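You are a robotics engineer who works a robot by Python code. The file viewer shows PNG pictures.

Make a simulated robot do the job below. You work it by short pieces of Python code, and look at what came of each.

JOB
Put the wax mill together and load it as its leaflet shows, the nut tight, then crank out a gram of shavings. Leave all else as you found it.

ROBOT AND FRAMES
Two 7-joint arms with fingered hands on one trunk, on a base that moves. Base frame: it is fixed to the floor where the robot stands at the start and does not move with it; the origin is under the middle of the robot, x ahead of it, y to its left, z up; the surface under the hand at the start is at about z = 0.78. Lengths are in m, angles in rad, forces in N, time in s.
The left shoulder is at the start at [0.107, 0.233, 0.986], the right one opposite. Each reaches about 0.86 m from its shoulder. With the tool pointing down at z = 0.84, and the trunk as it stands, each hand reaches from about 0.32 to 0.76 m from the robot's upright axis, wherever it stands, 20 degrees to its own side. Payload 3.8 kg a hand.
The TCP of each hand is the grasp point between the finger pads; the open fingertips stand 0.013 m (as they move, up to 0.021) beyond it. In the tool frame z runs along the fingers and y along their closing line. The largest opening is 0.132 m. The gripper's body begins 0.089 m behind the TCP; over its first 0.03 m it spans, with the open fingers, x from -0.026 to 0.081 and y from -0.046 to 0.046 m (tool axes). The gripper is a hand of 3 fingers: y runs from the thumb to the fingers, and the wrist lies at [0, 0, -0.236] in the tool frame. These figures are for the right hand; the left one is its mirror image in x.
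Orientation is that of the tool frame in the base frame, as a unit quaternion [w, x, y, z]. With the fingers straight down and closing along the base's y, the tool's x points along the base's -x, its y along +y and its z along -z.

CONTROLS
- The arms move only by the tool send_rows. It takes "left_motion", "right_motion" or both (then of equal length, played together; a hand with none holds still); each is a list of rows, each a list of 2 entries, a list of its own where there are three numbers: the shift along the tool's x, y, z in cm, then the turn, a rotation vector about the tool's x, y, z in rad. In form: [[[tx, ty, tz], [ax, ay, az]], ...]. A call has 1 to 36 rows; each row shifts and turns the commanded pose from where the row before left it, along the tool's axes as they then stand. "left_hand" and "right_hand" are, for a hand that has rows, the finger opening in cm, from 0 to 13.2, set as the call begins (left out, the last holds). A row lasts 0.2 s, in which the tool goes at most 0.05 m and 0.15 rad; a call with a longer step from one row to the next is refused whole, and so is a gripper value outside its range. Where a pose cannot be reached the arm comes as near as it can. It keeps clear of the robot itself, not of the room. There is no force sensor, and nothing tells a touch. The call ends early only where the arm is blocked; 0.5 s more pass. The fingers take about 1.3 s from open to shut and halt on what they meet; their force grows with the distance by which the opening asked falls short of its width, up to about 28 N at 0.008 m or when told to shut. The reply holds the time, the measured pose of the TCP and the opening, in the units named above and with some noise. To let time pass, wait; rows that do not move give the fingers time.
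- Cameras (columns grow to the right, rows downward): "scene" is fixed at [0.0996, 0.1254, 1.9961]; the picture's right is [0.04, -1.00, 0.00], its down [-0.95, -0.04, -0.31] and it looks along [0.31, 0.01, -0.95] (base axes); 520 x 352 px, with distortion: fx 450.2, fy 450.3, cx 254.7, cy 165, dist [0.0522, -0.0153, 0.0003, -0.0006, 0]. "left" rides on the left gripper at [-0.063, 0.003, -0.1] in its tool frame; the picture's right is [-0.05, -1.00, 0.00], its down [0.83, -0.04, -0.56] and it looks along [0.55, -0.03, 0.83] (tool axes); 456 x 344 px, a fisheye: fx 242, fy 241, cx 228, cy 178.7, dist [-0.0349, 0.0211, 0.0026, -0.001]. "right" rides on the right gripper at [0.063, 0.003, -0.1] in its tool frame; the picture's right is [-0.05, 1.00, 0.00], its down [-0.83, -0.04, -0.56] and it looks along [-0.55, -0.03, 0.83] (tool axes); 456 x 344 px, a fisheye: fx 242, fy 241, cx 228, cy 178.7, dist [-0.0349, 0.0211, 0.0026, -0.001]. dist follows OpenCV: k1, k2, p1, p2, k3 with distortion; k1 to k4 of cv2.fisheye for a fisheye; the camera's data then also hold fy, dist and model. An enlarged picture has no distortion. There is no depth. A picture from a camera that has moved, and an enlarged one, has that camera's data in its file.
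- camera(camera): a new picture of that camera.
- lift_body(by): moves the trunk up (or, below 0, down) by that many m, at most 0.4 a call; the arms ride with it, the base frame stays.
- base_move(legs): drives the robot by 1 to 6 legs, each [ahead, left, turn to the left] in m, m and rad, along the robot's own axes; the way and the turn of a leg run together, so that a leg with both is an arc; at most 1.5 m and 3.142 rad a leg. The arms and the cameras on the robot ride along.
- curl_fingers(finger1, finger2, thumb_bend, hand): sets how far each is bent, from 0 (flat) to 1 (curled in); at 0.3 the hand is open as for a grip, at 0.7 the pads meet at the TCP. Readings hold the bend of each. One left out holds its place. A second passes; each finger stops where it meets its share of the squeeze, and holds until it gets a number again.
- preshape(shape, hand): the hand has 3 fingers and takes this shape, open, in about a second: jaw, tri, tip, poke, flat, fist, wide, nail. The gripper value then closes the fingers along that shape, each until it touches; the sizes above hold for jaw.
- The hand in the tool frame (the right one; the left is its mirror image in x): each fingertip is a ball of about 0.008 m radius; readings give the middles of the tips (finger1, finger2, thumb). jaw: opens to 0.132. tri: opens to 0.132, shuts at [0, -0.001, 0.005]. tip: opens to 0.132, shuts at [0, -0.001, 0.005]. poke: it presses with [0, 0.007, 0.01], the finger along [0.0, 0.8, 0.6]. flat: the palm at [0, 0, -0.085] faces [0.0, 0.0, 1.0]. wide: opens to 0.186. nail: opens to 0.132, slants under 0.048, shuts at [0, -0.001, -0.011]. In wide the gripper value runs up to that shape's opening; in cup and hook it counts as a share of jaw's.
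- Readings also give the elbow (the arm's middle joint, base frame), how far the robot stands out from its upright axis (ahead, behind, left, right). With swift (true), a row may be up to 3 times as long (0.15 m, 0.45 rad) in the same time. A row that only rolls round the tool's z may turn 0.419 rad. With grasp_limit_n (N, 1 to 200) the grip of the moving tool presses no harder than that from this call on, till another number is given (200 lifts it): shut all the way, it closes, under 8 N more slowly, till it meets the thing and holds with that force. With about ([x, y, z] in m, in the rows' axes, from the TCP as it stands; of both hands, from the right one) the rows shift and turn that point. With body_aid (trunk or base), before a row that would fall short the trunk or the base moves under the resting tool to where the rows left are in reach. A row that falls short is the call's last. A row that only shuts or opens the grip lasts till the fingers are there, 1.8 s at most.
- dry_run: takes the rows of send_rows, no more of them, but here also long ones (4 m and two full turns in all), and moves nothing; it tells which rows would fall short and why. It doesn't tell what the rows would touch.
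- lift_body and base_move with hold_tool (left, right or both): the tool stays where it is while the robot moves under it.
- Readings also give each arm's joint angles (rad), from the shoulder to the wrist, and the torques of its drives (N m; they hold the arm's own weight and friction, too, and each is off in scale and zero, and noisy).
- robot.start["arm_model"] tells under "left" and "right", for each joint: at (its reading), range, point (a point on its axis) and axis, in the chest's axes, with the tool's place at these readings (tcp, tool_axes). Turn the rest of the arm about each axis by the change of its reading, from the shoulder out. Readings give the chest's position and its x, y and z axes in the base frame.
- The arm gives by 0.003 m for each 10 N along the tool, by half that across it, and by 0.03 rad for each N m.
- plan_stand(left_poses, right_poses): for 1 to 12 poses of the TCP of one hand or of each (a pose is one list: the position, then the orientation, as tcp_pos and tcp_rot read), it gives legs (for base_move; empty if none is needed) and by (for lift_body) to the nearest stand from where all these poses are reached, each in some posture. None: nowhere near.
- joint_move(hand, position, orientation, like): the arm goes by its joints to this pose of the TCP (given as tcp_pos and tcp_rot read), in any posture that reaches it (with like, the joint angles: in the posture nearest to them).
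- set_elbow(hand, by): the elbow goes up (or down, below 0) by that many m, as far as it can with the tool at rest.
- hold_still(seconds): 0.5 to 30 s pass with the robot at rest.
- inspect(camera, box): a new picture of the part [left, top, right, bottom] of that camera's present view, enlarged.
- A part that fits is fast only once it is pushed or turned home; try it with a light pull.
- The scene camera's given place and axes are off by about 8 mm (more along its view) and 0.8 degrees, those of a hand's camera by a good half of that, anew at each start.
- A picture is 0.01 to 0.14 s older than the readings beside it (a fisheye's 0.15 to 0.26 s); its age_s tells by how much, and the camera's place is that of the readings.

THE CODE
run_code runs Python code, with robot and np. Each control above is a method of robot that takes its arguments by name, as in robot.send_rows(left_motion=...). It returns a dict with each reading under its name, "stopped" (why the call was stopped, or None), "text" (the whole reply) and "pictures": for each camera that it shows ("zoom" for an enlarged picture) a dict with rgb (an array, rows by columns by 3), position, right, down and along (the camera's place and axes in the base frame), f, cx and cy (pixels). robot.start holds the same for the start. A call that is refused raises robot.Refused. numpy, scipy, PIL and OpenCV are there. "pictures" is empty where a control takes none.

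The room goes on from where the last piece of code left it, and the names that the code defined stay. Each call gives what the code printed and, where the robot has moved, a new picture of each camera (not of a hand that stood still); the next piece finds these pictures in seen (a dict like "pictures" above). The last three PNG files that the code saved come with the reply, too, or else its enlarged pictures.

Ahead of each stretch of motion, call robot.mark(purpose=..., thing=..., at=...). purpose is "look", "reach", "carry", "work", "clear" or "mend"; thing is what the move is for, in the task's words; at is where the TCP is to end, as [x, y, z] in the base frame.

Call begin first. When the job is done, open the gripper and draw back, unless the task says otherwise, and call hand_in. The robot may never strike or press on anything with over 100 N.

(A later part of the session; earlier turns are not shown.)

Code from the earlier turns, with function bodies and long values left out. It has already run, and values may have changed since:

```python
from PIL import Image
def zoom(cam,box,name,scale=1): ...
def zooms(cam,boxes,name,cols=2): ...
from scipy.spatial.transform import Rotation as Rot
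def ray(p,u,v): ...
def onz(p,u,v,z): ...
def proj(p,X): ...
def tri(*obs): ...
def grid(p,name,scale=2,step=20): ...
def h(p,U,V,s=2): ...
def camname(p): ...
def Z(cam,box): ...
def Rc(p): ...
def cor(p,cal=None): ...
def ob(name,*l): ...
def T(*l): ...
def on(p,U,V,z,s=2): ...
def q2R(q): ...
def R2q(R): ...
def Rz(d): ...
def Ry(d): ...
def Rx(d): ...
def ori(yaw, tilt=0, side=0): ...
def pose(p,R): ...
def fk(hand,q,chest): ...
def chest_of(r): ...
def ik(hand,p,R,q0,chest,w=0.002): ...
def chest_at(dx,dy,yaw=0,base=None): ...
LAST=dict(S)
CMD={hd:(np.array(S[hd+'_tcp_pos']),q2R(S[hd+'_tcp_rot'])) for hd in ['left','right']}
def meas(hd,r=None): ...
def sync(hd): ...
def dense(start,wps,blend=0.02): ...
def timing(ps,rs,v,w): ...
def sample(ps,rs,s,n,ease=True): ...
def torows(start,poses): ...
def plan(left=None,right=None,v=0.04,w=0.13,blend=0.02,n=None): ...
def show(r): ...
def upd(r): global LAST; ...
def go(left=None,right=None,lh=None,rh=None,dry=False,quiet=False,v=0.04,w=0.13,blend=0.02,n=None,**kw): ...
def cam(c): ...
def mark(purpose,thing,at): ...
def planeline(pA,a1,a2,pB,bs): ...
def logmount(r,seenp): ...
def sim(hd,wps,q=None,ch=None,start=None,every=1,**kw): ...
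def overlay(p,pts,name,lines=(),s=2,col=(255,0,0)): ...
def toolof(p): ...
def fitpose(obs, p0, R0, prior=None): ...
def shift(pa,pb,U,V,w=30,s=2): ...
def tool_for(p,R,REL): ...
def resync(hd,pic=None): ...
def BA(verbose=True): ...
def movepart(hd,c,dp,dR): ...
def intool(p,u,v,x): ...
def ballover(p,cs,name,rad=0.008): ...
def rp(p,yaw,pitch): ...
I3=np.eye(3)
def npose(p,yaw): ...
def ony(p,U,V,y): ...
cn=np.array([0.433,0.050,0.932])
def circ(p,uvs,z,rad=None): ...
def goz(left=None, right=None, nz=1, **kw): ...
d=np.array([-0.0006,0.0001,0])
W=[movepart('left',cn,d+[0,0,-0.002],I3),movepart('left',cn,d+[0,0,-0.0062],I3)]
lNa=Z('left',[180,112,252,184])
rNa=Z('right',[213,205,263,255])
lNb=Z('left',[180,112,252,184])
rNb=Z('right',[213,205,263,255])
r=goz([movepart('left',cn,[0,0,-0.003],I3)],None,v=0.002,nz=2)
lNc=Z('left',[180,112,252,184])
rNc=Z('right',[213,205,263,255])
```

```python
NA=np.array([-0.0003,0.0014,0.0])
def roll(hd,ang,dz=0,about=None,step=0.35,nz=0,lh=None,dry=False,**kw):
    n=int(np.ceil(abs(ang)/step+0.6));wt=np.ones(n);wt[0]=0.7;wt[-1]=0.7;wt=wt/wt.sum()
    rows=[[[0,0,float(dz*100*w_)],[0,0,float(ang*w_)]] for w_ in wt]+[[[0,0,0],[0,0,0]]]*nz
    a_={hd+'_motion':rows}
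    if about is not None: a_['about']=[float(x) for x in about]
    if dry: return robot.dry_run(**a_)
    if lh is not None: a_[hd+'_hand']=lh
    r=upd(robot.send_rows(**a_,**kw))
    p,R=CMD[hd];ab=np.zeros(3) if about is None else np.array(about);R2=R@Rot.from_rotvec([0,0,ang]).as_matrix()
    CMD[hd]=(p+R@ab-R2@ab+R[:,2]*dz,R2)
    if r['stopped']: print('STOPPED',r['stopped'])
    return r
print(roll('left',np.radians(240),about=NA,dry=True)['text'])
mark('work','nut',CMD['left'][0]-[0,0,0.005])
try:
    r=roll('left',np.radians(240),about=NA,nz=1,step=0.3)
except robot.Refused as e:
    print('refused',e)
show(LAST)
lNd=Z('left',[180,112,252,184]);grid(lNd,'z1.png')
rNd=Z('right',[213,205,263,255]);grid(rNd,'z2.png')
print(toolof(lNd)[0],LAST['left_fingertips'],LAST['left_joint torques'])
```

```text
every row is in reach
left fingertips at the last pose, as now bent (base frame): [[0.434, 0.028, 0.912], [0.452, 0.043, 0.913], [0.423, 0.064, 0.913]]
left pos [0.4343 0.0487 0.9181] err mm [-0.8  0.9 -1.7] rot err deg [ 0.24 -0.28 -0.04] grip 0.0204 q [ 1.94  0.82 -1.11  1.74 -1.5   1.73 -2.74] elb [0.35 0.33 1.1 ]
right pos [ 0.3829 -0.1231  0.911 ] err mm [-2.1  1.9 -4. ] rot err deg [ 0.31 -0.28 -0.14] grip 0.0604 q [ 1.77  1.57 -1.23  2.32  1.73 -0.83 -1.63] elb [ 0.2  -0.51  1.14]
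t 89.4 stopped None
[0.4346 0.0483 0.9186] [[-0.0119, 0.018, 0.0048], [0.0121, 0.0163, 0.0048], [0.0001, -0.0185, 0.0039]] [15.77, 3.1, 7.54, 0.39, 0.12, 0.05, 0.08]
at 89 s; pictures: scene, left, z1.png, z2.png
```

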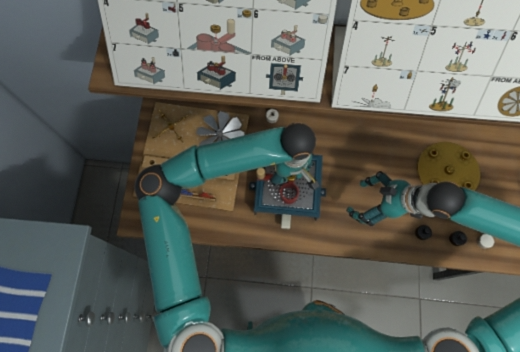

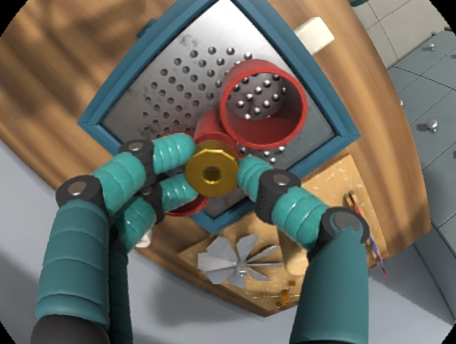

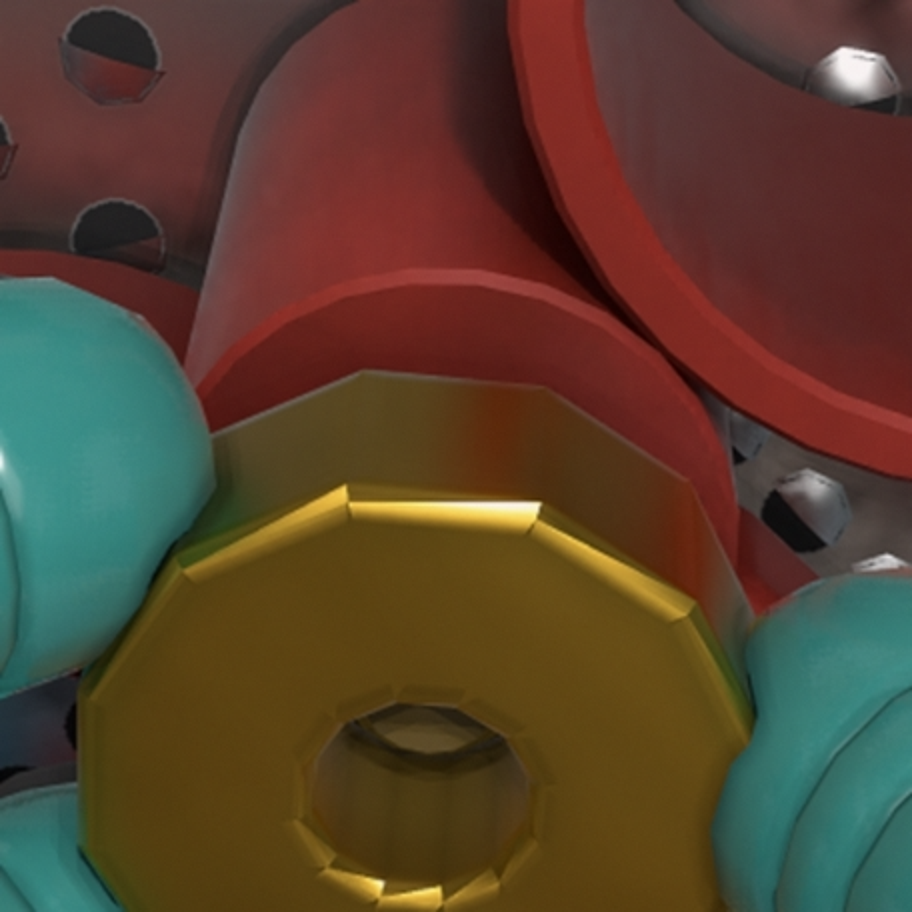

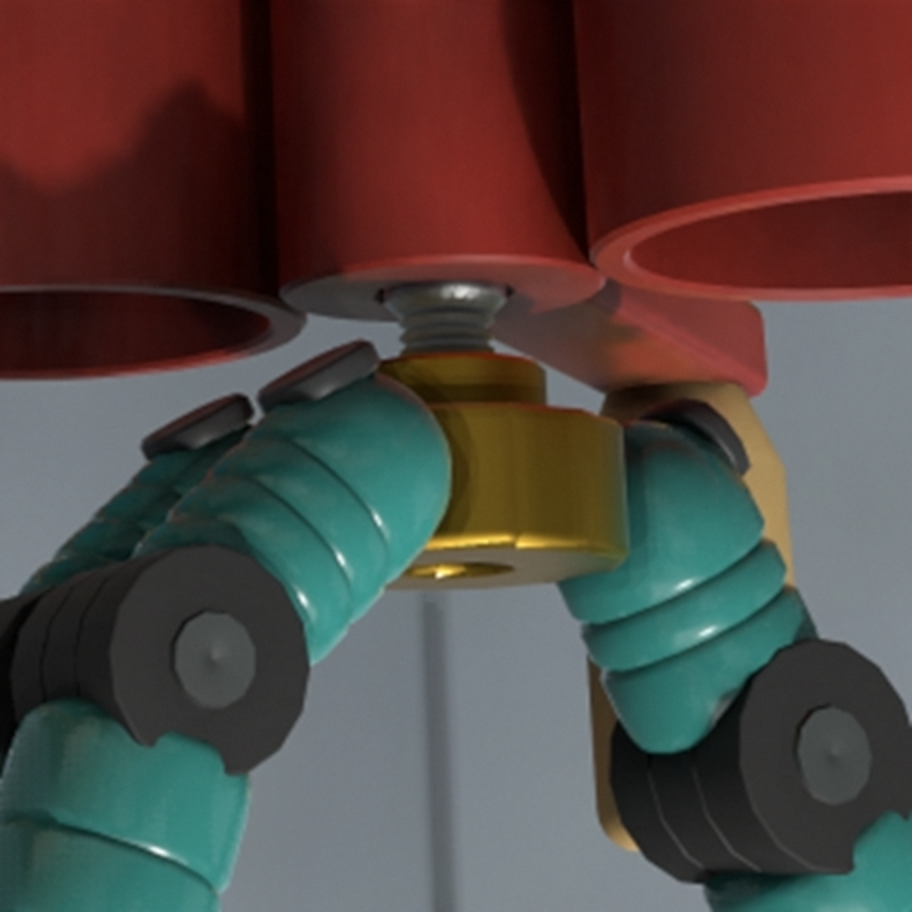

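```python
def stroke(ang=315,lift=0.0,feed=0.0011,lim=12,step=0.38,back=None):
    back=back or ang
    t0=LAST['time']
    r=go([CMD['left']],None,lh=3.4,quiet=True)
    r=roll('left',-np.radians(back),dz=-lift,about=NA,step=0.41)
    q7=r['left_joint angles'][6]
    r=go([CMD['left']],None,lh=0,quiet=True,grasp_limit_n=lim);gw=r['left_grip_width'];ft=r['left_fingertips']
    r=roll('left',np.radians(ang),dz=feed,about=NA,step=step,nz=1)
    print('q7',round(q7,2),'->',round(r['left_joint angles'][6],2),'grip',gw,r['left_grip_width'],'torques',r['left_joint torques'],'dt',round(r['time']-t0,1))
    return r
r=stroke(lift=0.0036);show(r)
lNe=Z('left',[170,125,260,215]);grid(lNe,'z1.png')
rNe=Z('right',[213,205,263,255]);grid(rNe,'z2.png')
print(toolof(lNe)[0],LAST['left_fingertips'])
```

```text
q7 2.74 -> -2.74 grip 0.0199 0.0197 torques [17.84, 3.23, 8.33, -0.23, 0.0, 0.15, 0.05] dt 9.4
left pos [0.434  0.0489 0.9193] err mm [-1.1  1.1 -3. ] rot err deg [ 0.1   0.16 -0.18] grip 0.0197 q [ 1.95  0.82 -1.1   1.74 -1.49  1.74 -2.74] elb [0.34 0.33 1.1 ]
right pos [ 0.3828 -0.1229  0.9113] err mm [-2.2  2.1 -3.7] rot err deg [ 0.28 -0.17 -0.2 ] grip 0.0604 q [ 1.78  1.57 -1.23  2.32  1.74 -0.84 -1.63] elb [ 0.19 -0.51  1.14]
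t 98.8 stopped None
[0.4329 0.0475 0.9206] [[-0.0116, 0.0158, 0.0053], [0.0119, 0.0157, 0.0049], [-0.0001, -0.018, 0.0032]]
at 99 s; pictures: scene, z1.png, z2.png
```

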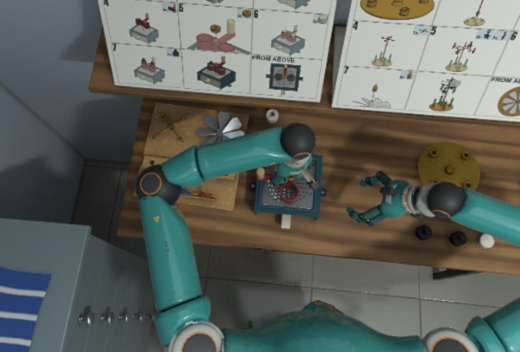

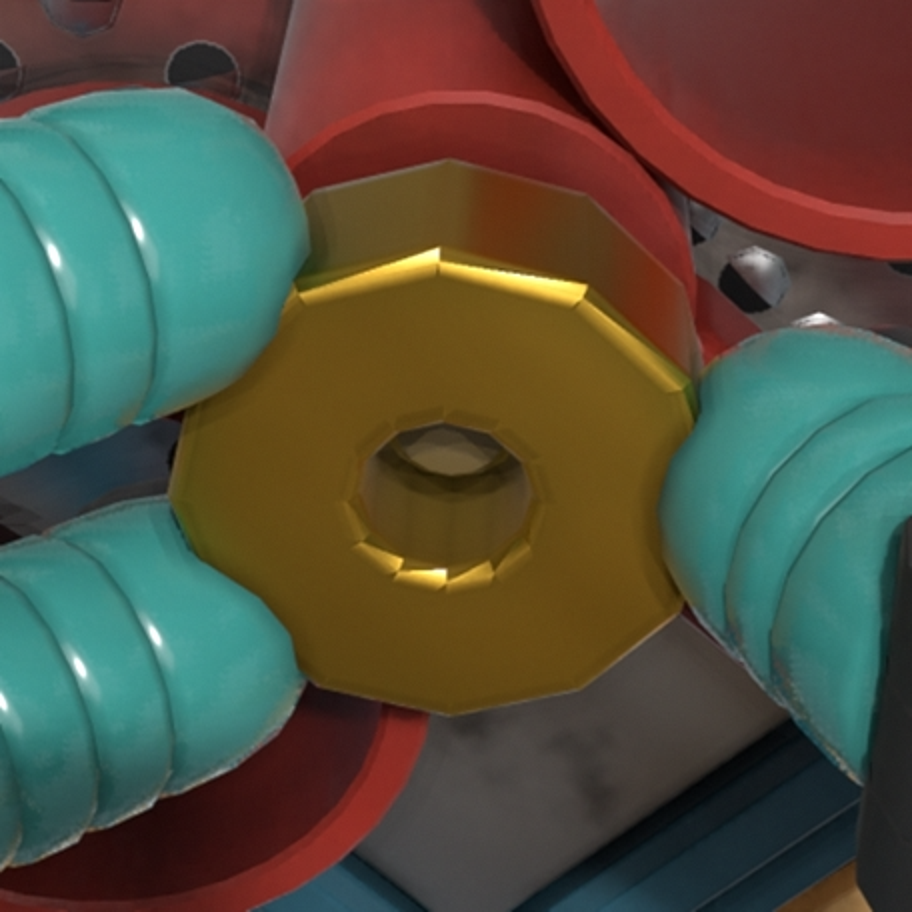

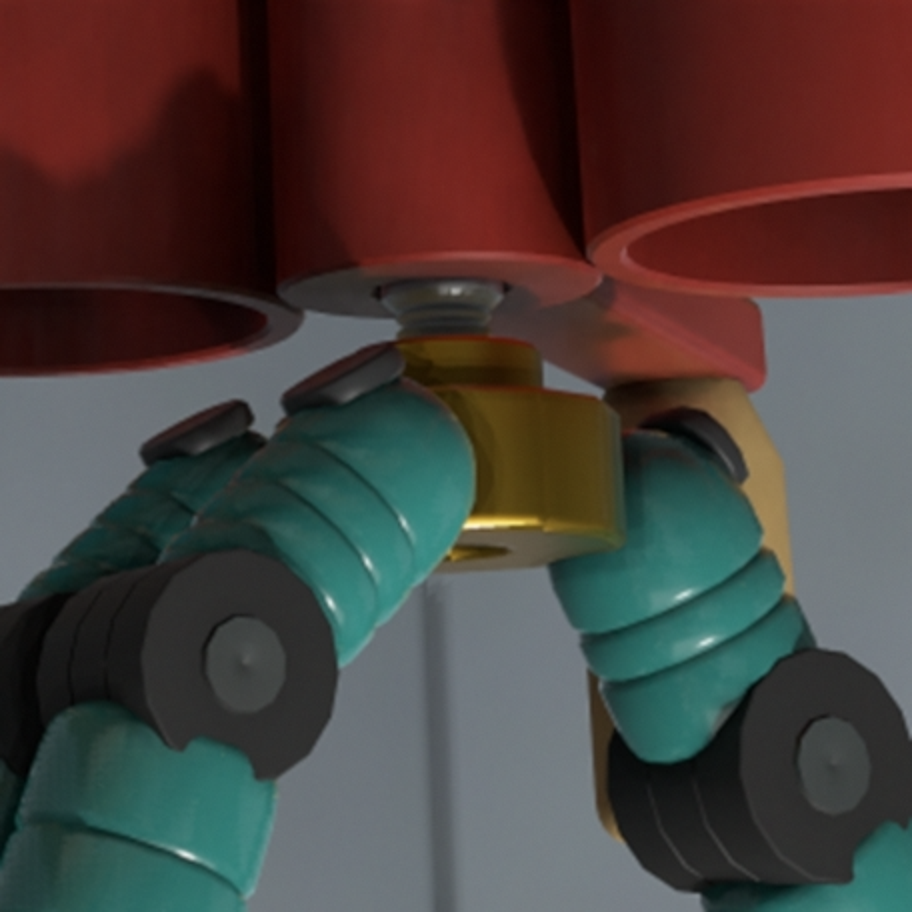

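```python
ims=[]
for k in range(3):
    r=stroke(lift=-0.0004 if k==0 else 0,feed=0.0011,step=0.41)
    p=Z('right',[220,210,256,240]);ims.append(p);print(toolof(cam('left'))[0])
def tile(ps,name,cols=2,s=1):
    I=[Image.fromarray(p['rgb'].astype(np.uint8)) for p in ps];I=[i.resize((int(i.width*s),int(i.height*s)),Image.BICUBIC) for i in I]
    w=max(i.width for i in I);hh=max(i.height for i in I);o=Image.new('RGB',(w*cols,hh*((len(I)+cols-1)//cols)))
    for k,i in enumerate(I): o.paste(i,((k%cols)*w,(k//cols)*hh))
    o.save(name)
tile([rNe]+ims,'z1.png')
rNf=Z('right',[213,205,263,255]);grid(rNf,'z2.png')
lNf=Z('left',[170,125,260,215]);grid(lNf,'z3.png');show(r)
```

```text
q7 2.74 -> -2.73 grip 0.0187 0.0183 torques [17.64, 3.53, 8.99, -0.04, 0.02, -0.01, 0.05] dt 9.7
[0.4352 0.0492 0.9194]
q7 2.75 -> -2.73 grip 0.0192 0.0189 torques [17.94, 2.67, 9.05, 0.39, 0.12, -0.33, 0.15] dt 9.8
[0.4336 0.0482 0.9162]
q7 2.75 -> -2.73 grip 0.0188 0.0175 torques [17.46, 1.91, 9.27, 0.89, 0.56, -0.24, -0.14] dt 9.3
[0.4344 0.0491 0.9148]
left pos [0.4339 0.0488 0.9132] err mm [-1.2  1.  -5.4] rot err deg [ 0.53 -0.06  0.44] grip 0.0175 q [ 1.95  0.82 -1.12  1.74 -1.5   1.73 -2.73] elb [0.34 0.33 1.1 ]
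right pos [ 0.3829 -0.1227  0.9112] err mm [-2.1  2.3 -3.8] rot err deg [ 0.23 -0.3  -0.32] grip 0.0604 q [ 1.81  1.58 -1.26  2.33  1.74 -0.82 -1.63] elb [ 0.19 -0.51  1.14]
t 127.6 stopped None
at 128 s; pictures: scene, left, z1.png, z2.png, z3.png
```

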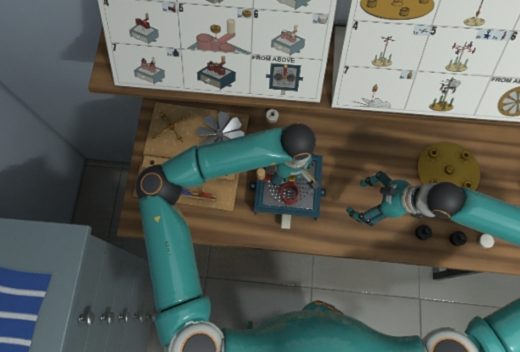

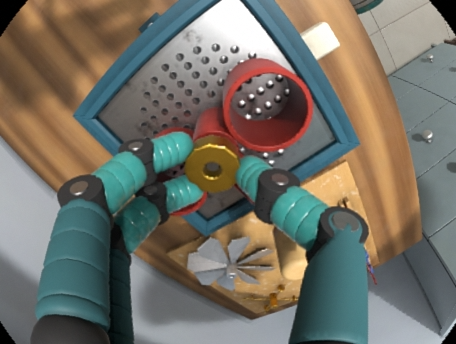

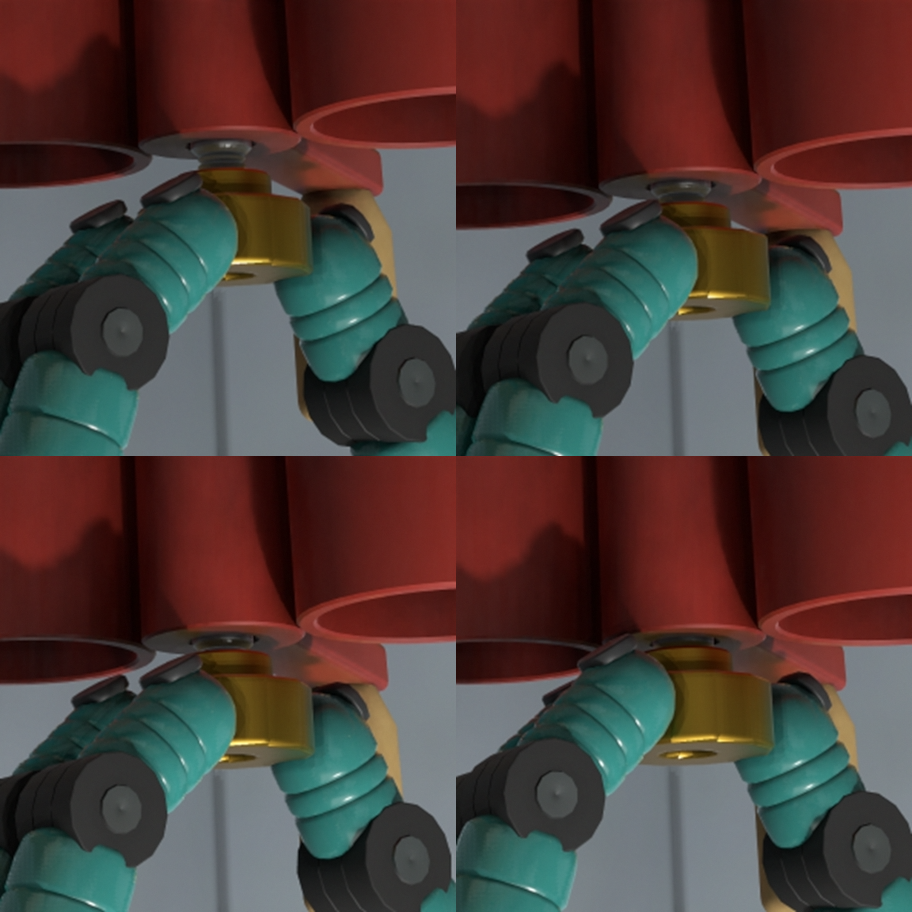

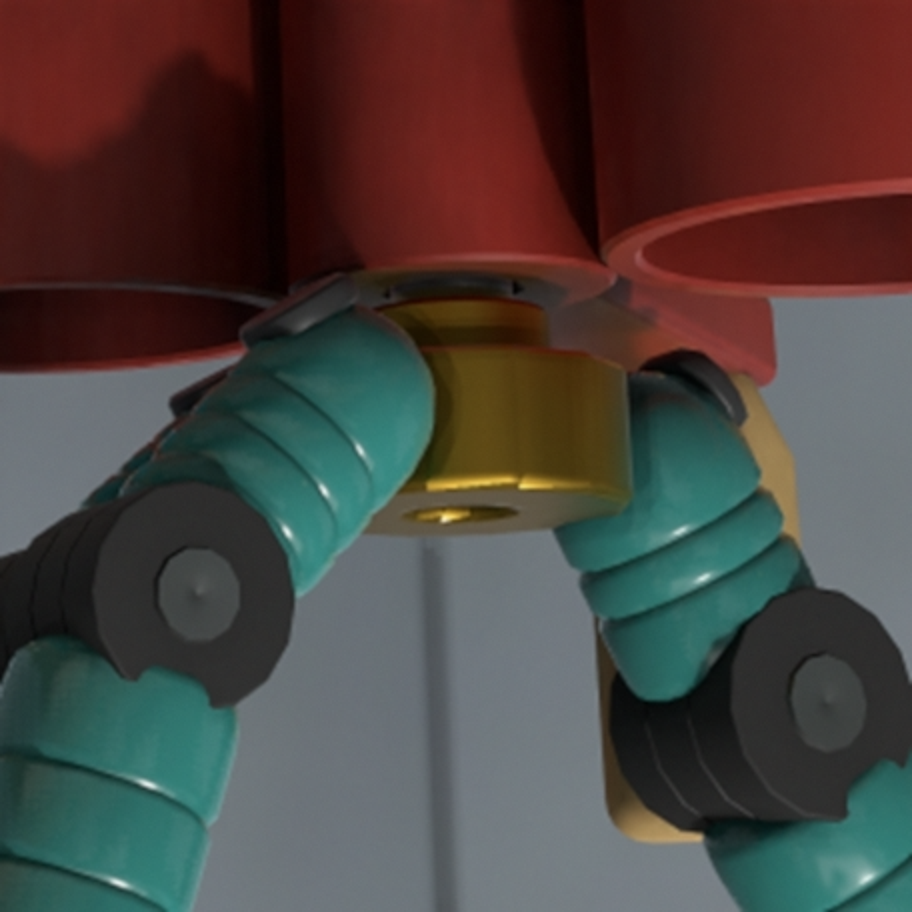

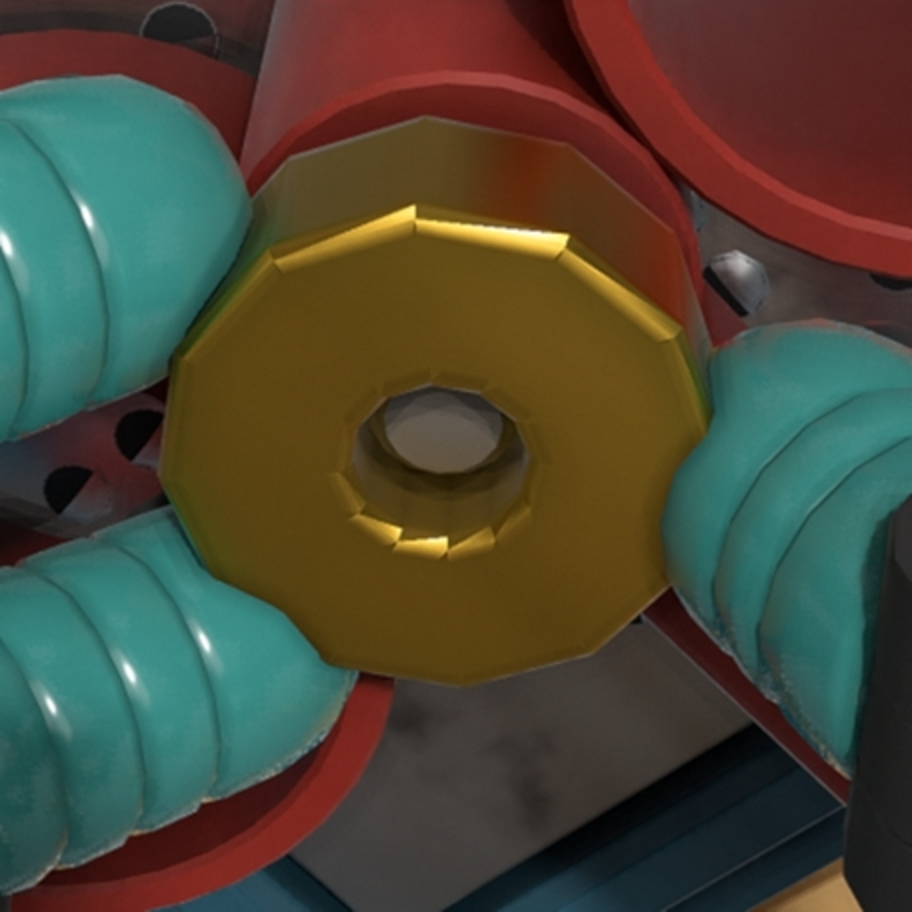

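```python
for p,U,V,z,nm in [(lNb,444,782,0.9213,'b'),(lNd,421,800,0.9204,'d'),(lNe,445,500,0.9193,'e'),(lNf,440,463,0.9161,'f')]:
    pt,Rt=toolof(p);X=on(p,U,V,z);print(nm,X,'tool',Rt.T@(X-pt),'tcp',pt,'tilt',np.degrees(np.cross([0,0,-1],Rt[:,2])).round(2))
print(ony(rNf,460,513,0.0485),ony(rNb,447,578,0.0485),ony(rNf,452,283,0.0485),LAST['left_fingertips'])
sNf=Z('scene',[243,140,338,225]);grid(sNf,'z1.png')
```

```text
b [0.4345 0.0463 0.9213] tool [-0.0006  0.0012 -0.0007] tcp [0.4358 0.0458 0.9206] tilt [-0.06  0.12  0.  ]
d [0.4354 0.0464 0.9204] tool [-0.0004  0.0021 -0.0018] tcp [0.4346 0.0483 0.9186] tilt [-0.23 -0.18 -0.  ]
e [0.4348 0.0466 0.9193] tool [0.0011 0.0019 0.0013] tcp [0.4329 0.0475 0.9206] tilt [-0.29  0.1   0.  ]
f [0.4333 0.0458 0.9161] tool [-0.0028  0.0021 -0.0014] tcp [0.4344 0.0491 0.9148] tilt [ 0.07 -0.    0.  ]
[0.436  0.0485 0.9171] [0.4374 0.0485 0.9222] [0.4358 0.0485 0.8983] [[-0.0122, 0.018, 0.0057], [0.0116, 0.014, 0.0043], [0.0005, -0.0182, 0.0042]]
at 128 s; pictures: z1.png
```

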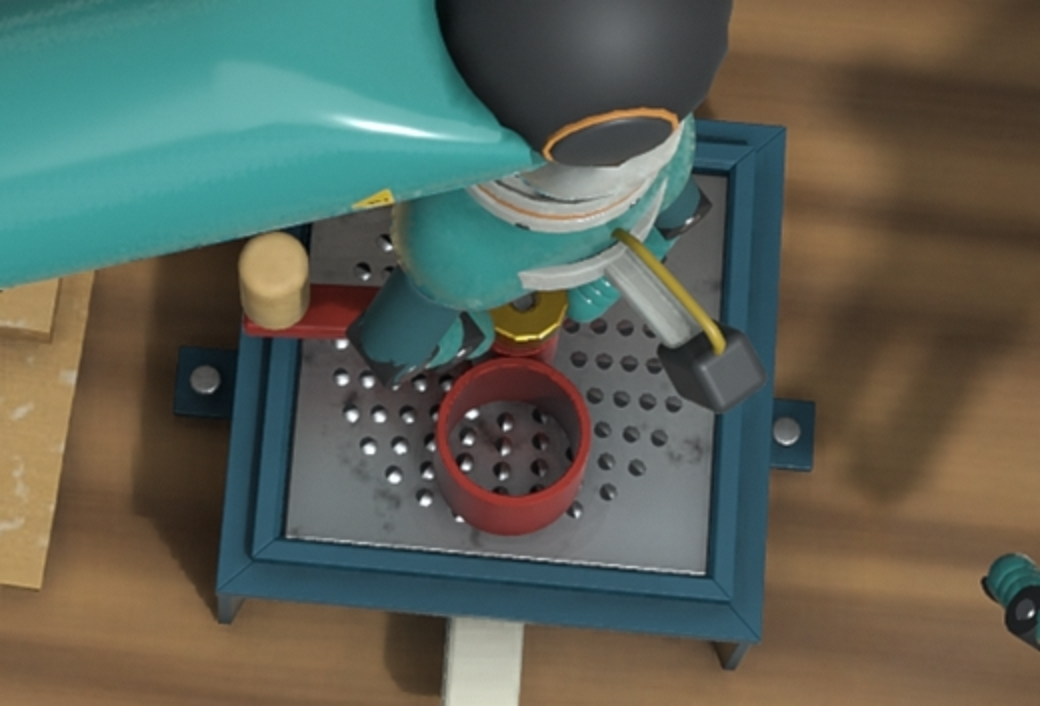

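```python
def stroke2(shift_w,ang=315,feed=0.0009,lim=14,step=0.38,back=315):
    r=go([CMD['left']],None,lh=3.5,quiet=True)
    p,R=CMD['left'];r=go([(p+np.array(shift_w),R)],None,quiet=True,n=1)
    r=roll('left',-np.radians(back),about=NA,step=0.41,nz=1)
    l0=Z('left',[170,125,260,215])
    r=go([CMD['left']],None,lh=0,quiet=True,grasp_limit_n=lim);gw=r['left_grip_width']
    r=roll('left',np.radians(ang),dz=feed,about=NA,step=step,nz=1)
    print('q7',round(r['left_joint angles'][6],2),'grip',gw,r['left_grip_width'],'torques',r['left_joint torques'])
    return r,l0
pt,Rt=toolof(lNf)
r,l0=stroke2(Rt@np.array([-0.0022,0.0005,0])+[0,0,0.0022]);show(r)
rNg=Z('right',[213,205,263,255]);grid(rNg,'z2.png')
lNg=Z('left',[170,125,260,215]);tile([l0,lNg],'z1.png');print(toolof(l0)[0],toolof(lNg)[0])
```

```text
q7 -2.72 grip 0.0188 0.0146 torques [16.54, -1.09, 7.71, 1.72, 2.28, -0.24, -0.19]
left pos [0.4359 0.0494 0.9167] err mm [ 2.3  3.3 -3.2] rot err deg [ 0.24 -0.27  0.69] grip 0.0146 q [ 1.94  0.82 -1.1   1.74 -1.51  1.74 -2.72] elb [0.35 0.33 1.1 ]
right pos [ 0.3845 -0.1236  0.9122] err mm [-0.5  1.4 -2.8] rot err deg [ 0.32 -0.23 -0.29] grip 0.0604 q [ 1.81  1.58 -1.26  2.32  1.74 -0.82 -1.63] elb [ 0.2  -0.51  1.14]
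t 138.1 stopped None
[0.4328 0.0461 0.9172] [0.435  0.049  0.9175]
at 138 s; pictures: scene, z2.png, z1.png
```

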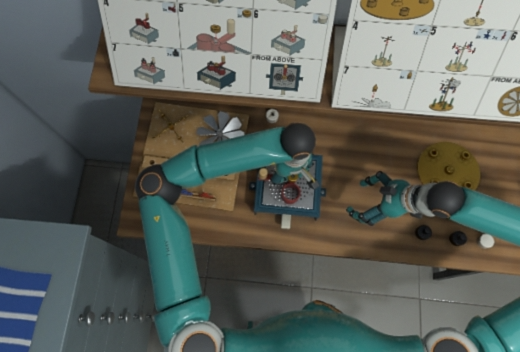

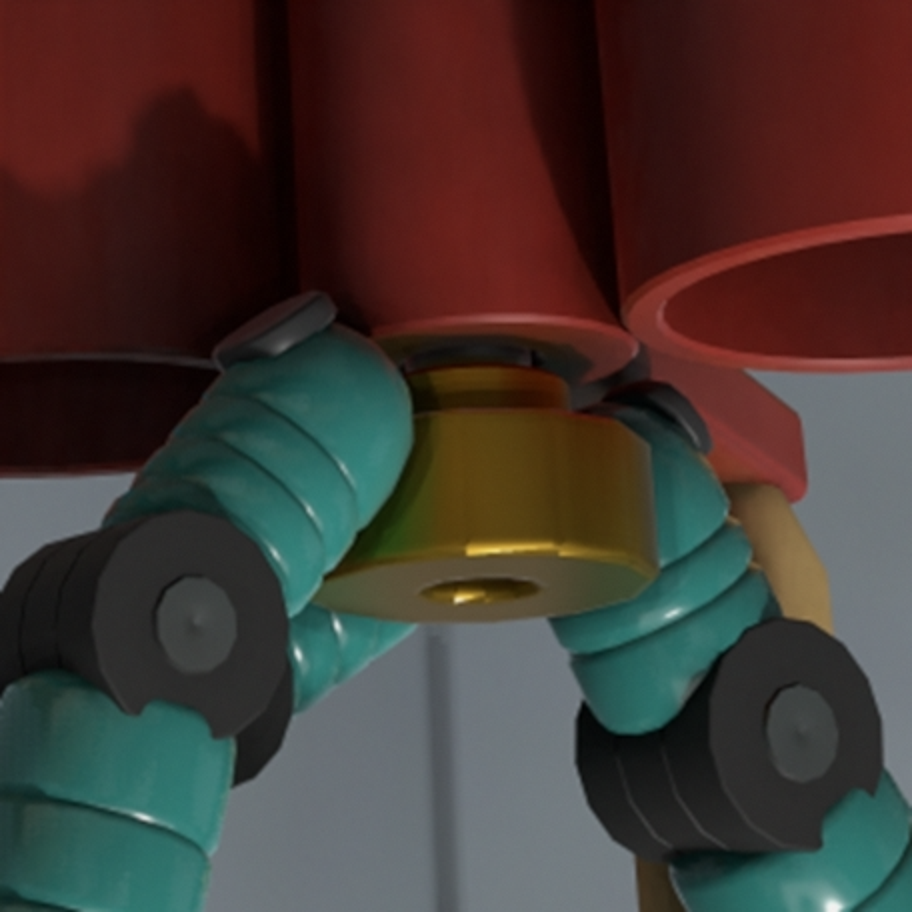

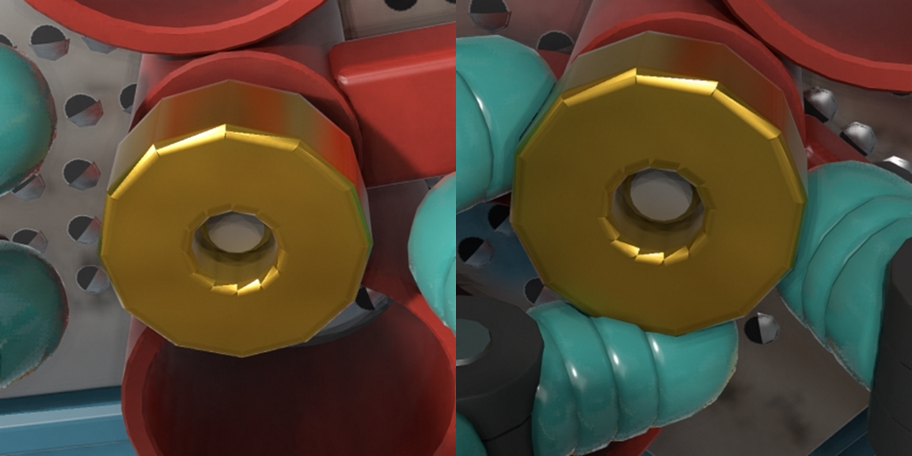

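```python
sNg=Z('scene',[243,140,338,225]);rNg2=Z('right',[140,130,330,300]);lNg2=Z('left',[60,0,380,280])
tile([sNg,rNg2,lNg2],'z1.png');print(LAST['left_fingertips'],LAST['left_bend'])
mark('mend','nut',CMD['left'][0])
r=goz([CMD['left']],None,lh=3.8,nz=2)
sNh=Z('scene',[243,140,338,225]);rNh2=Z('right',[140,130,330,300]);lNh2=Z('left',[60,0,380,280]);lNh=Z('left',[170,125,260,215])
tile([sNh,rNh2,lNh2,lNh],'z2.png')
rNh=Z('right',[213,205,263,255]);grid(rNh,'z3.png')
```

```text
[[-0.0117, 0.021, 0.0079], [0.0121, 0.0015, 0.0015], [0.0004, -0.016, 0.0032]] [0.62, 0.73, 0.65]
left pos [0.4327 0.0473 0.9171] err mm [-0.9  1.2 -2.8] rot err deg [0.39 0.01 0.07] grip 0.0395 q [ 1.94  0.81 -1.11  1.74 -1.5   1.74 -2.72] elb [0.34 0.33 1.1 ]
right pos [ 0.3836 -0.1225  0.9124] err mm [-1.4  2.5 -2.6] rot err deg [ 0.25 -0.33 -0.25] grip 0.0604 q [ 1.81  1.58 -1.26  2.33  1.74 -0.82 -1.63] elb [ 0.2  -0.51  1.14]
t 139.7 stopped None
at 140 s; pictures: scene, left, z1.png, z2.png, z3.png
```

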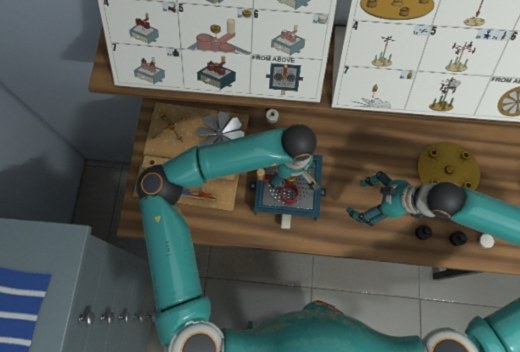

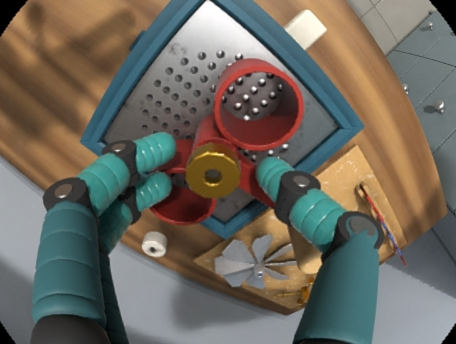

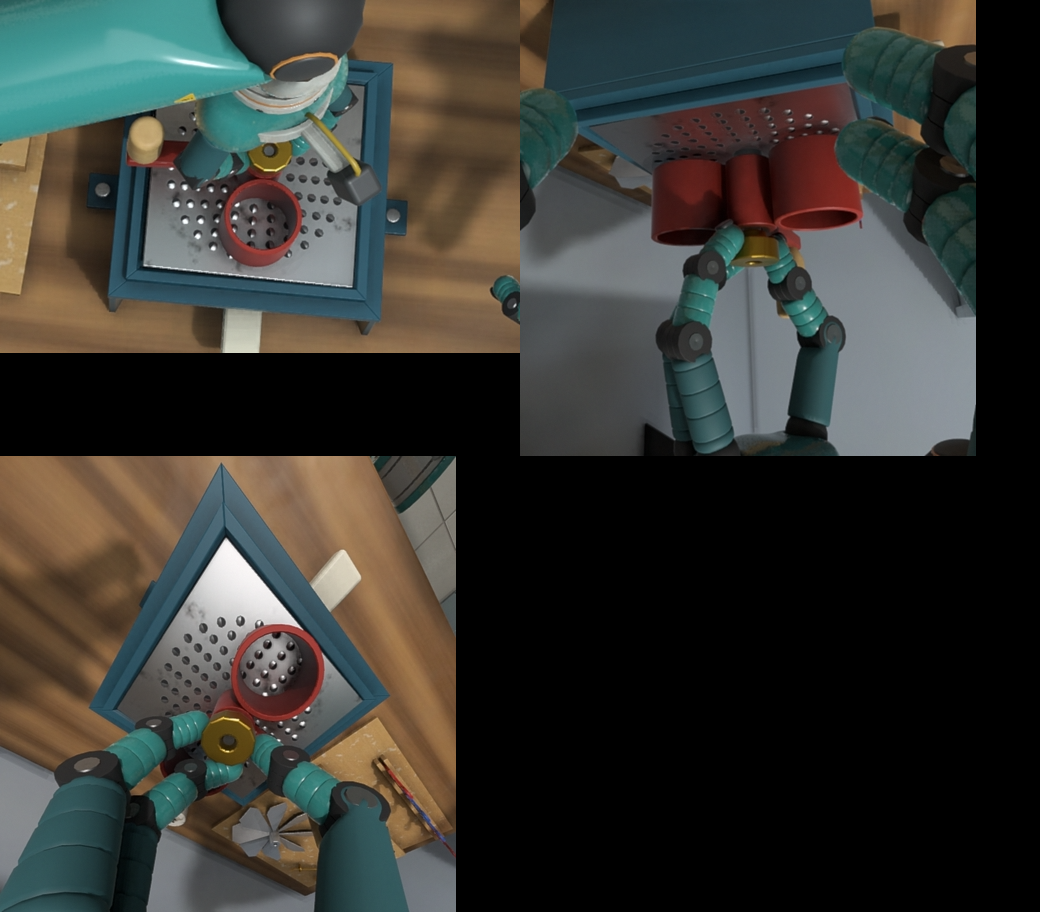

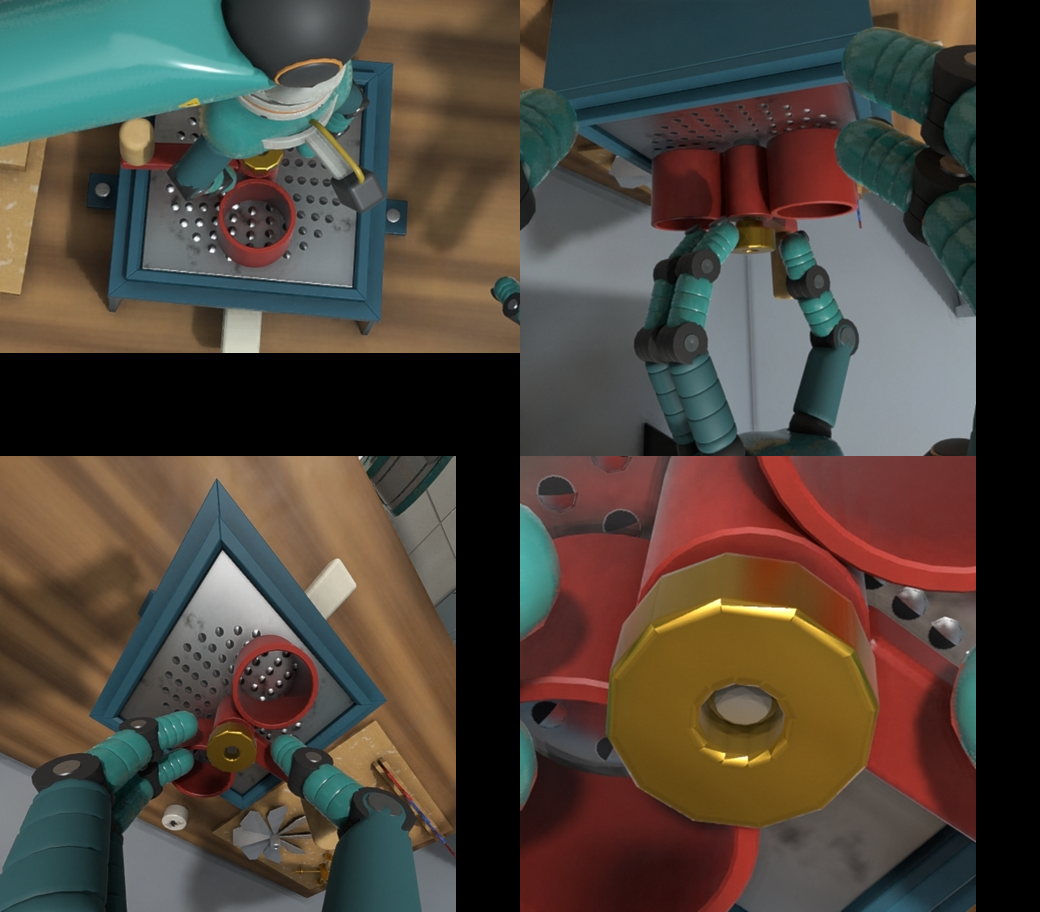

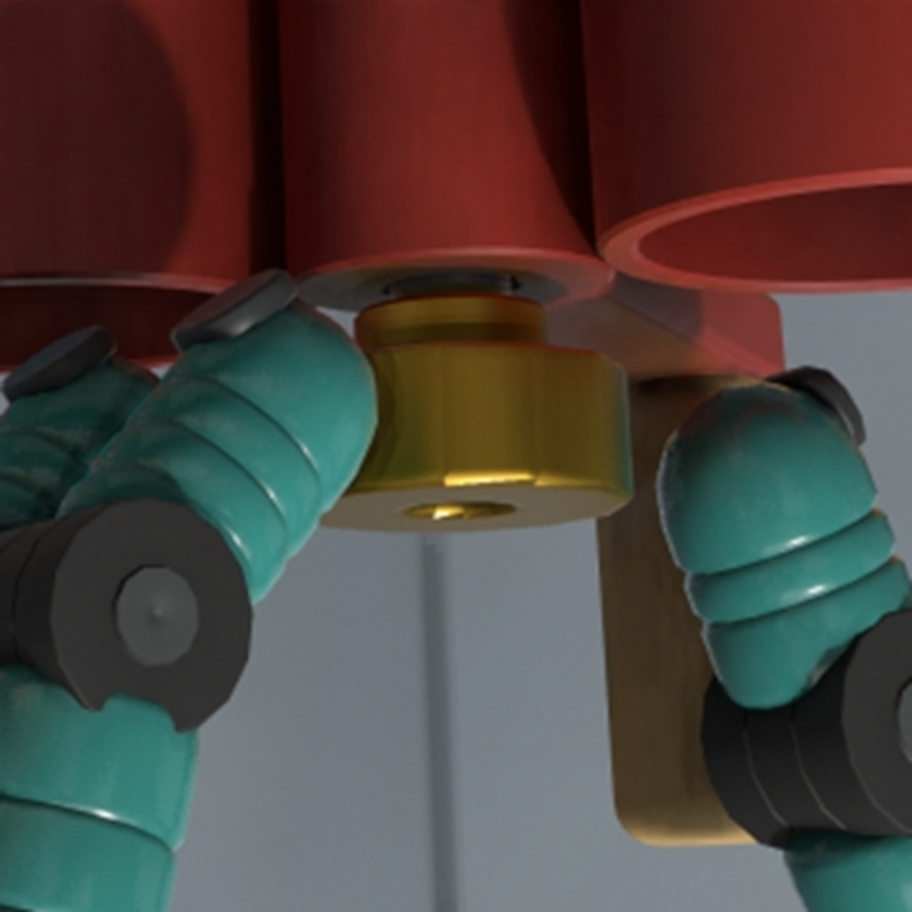

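```python
lNi=Z('left',[170,125,260,215]);grid(lNi,'z1.png')
print(ony(rNh,460,511,0.047),ony(rNh,455,282,0.047))
pt,Rt=toolof(lNi);print(pt,meas('left')[0])
for z in [0.915,0.916,0.917]:
    X=on(lNi,446,534,z);print(X,Rt.T@(X-pt))
```

```text
[0.4355 0.047  0.9173] [0.435  0.047  0.8987]
[0.4319 0.0457 0.9154] [0.4327 0.0473 0.9171]
[0.435  0.0457 0.915 ] [0.0025 0.0018 0.0004]
[0.4345 0.0453 0.916 ] [ 0.0019  0.0017 -0.0006]
[0.4339 0.045  0.917 ] [ 0.0012  0.0017 -0.0016]
at 140 s; pictures: z1.png
```

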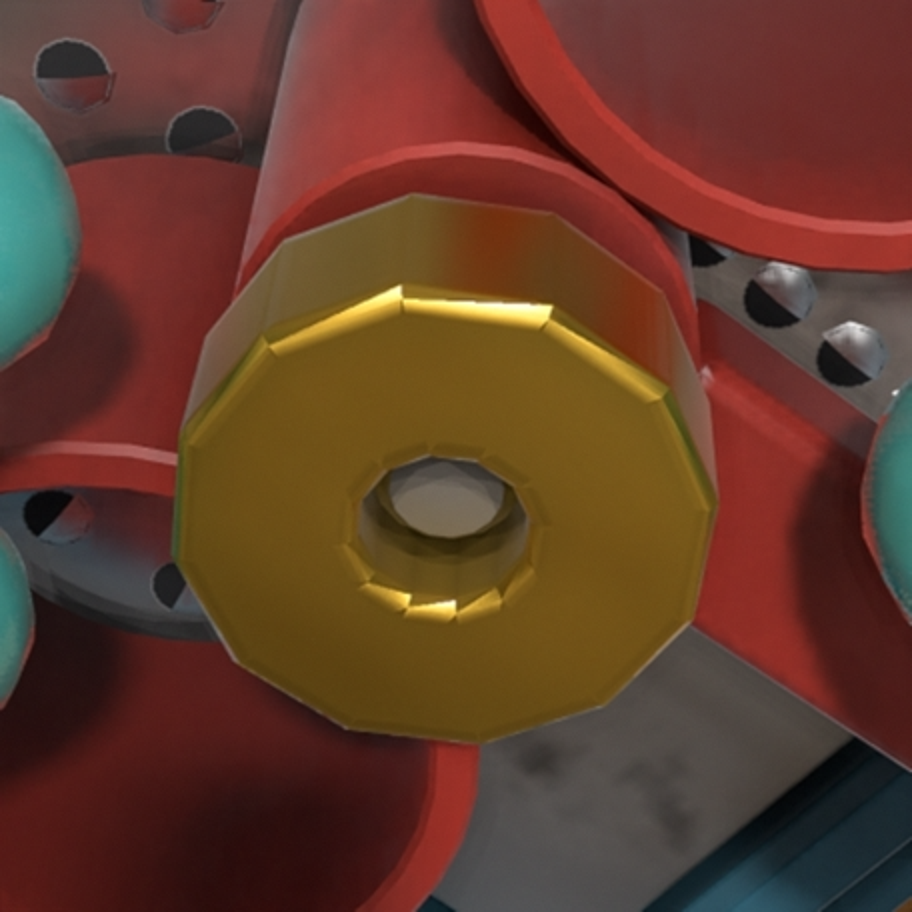

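```python
def nutang(p,c,vs,z=0.9160):
    C=on(p,*c,z);return [round(float(np.degrees(np.arctan2(*(on(p,*v,z-0.0005)-C)[[1,0]]))%30),1) for v in vs]
print('f',nutang(lNf,(440,463),[(414,206),(570,234),(680,329),(460,686)]))
print('i',nutang(lNi,(446,534),[(401,286),(553,305),(669,396),(481,742)]))
mark('work','nut',CMD['left'][0])
p,R=CMD['left'];cN=p+R@np.array([0.002,0.0017,0]);R2=R@Rot.from_rotvec([0,0,-np.radians(45)]).as_matrix()
r=goz([(cN-R2@NA,R2)],None,w=0.14,quiet=True)
l0=Z('left',[170,125,260,215])
r=goz([CMD['left']],None,lh=0,quiet=True,grasp_limit_n=200);print(r['left_grip_width'],r['left_fingertips'],r['left_joint torques'])
l1=Z('left',[170,125,260,215])
r=roll('left',np.radians(30),dz=0.0005,about=NA,step=0.1,nz=1);show(r);print(r['left_grip_width'],r['left_fingertips'],r['left_joint torques'])
l2=Z('left',[170,125,260,215]);r2=Z('right',[213,205,263,255])
grid(l1,'z1.png');grid(l2,'z2.png');grid(r2,'z3.png')
```

```text
f [11.8, 10.8, 10.3, 10.8]
i [15.4, 15.0, 13.2, 14.2]
0.0181 [[-0.0119, 0.015, 0.0054], [0.0118, 0.0163, 0.0047], [0.0, -0.0173, 0.0024]] [18.34, 3.78, 9.12, 0.18, -0.18, 0.01, 0.11]
left pos [0.4375 0.0498 0.9159] err mm [ 2.2  2.8 -3.4] rot err deg [0.13 0.02 0.47] grip 0.0177 q [ 1.96  0.82 -1.12  1.74 -1.49  1.73 -2.47] elb [0.35 0.33 1.1 ]
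right pos [ 0.3838 -0.1221  0.9122] err mm [-1.2  2.9 -2.8] rot err deg [ 0.14 -0.36 -0.34] grip 0.0604 q [ 1.81  1.58 -1.26  2.33  1.74 -0.83 -1.63] elb [ 0.19 -0.51  1.14]
t 144.8 stopped None
0.0177 [[-0.012, 0.0182, 0.005], [0.0117, 0.0101, 0.0031], [0.0004, -0.0155, 0.0025]] [16.96, -0.27, 8.59, 0.99, 1.2, -0.58, -0.09]
at 145 s; pictures: scene, left, z1.png, z2.png, z3.png
```

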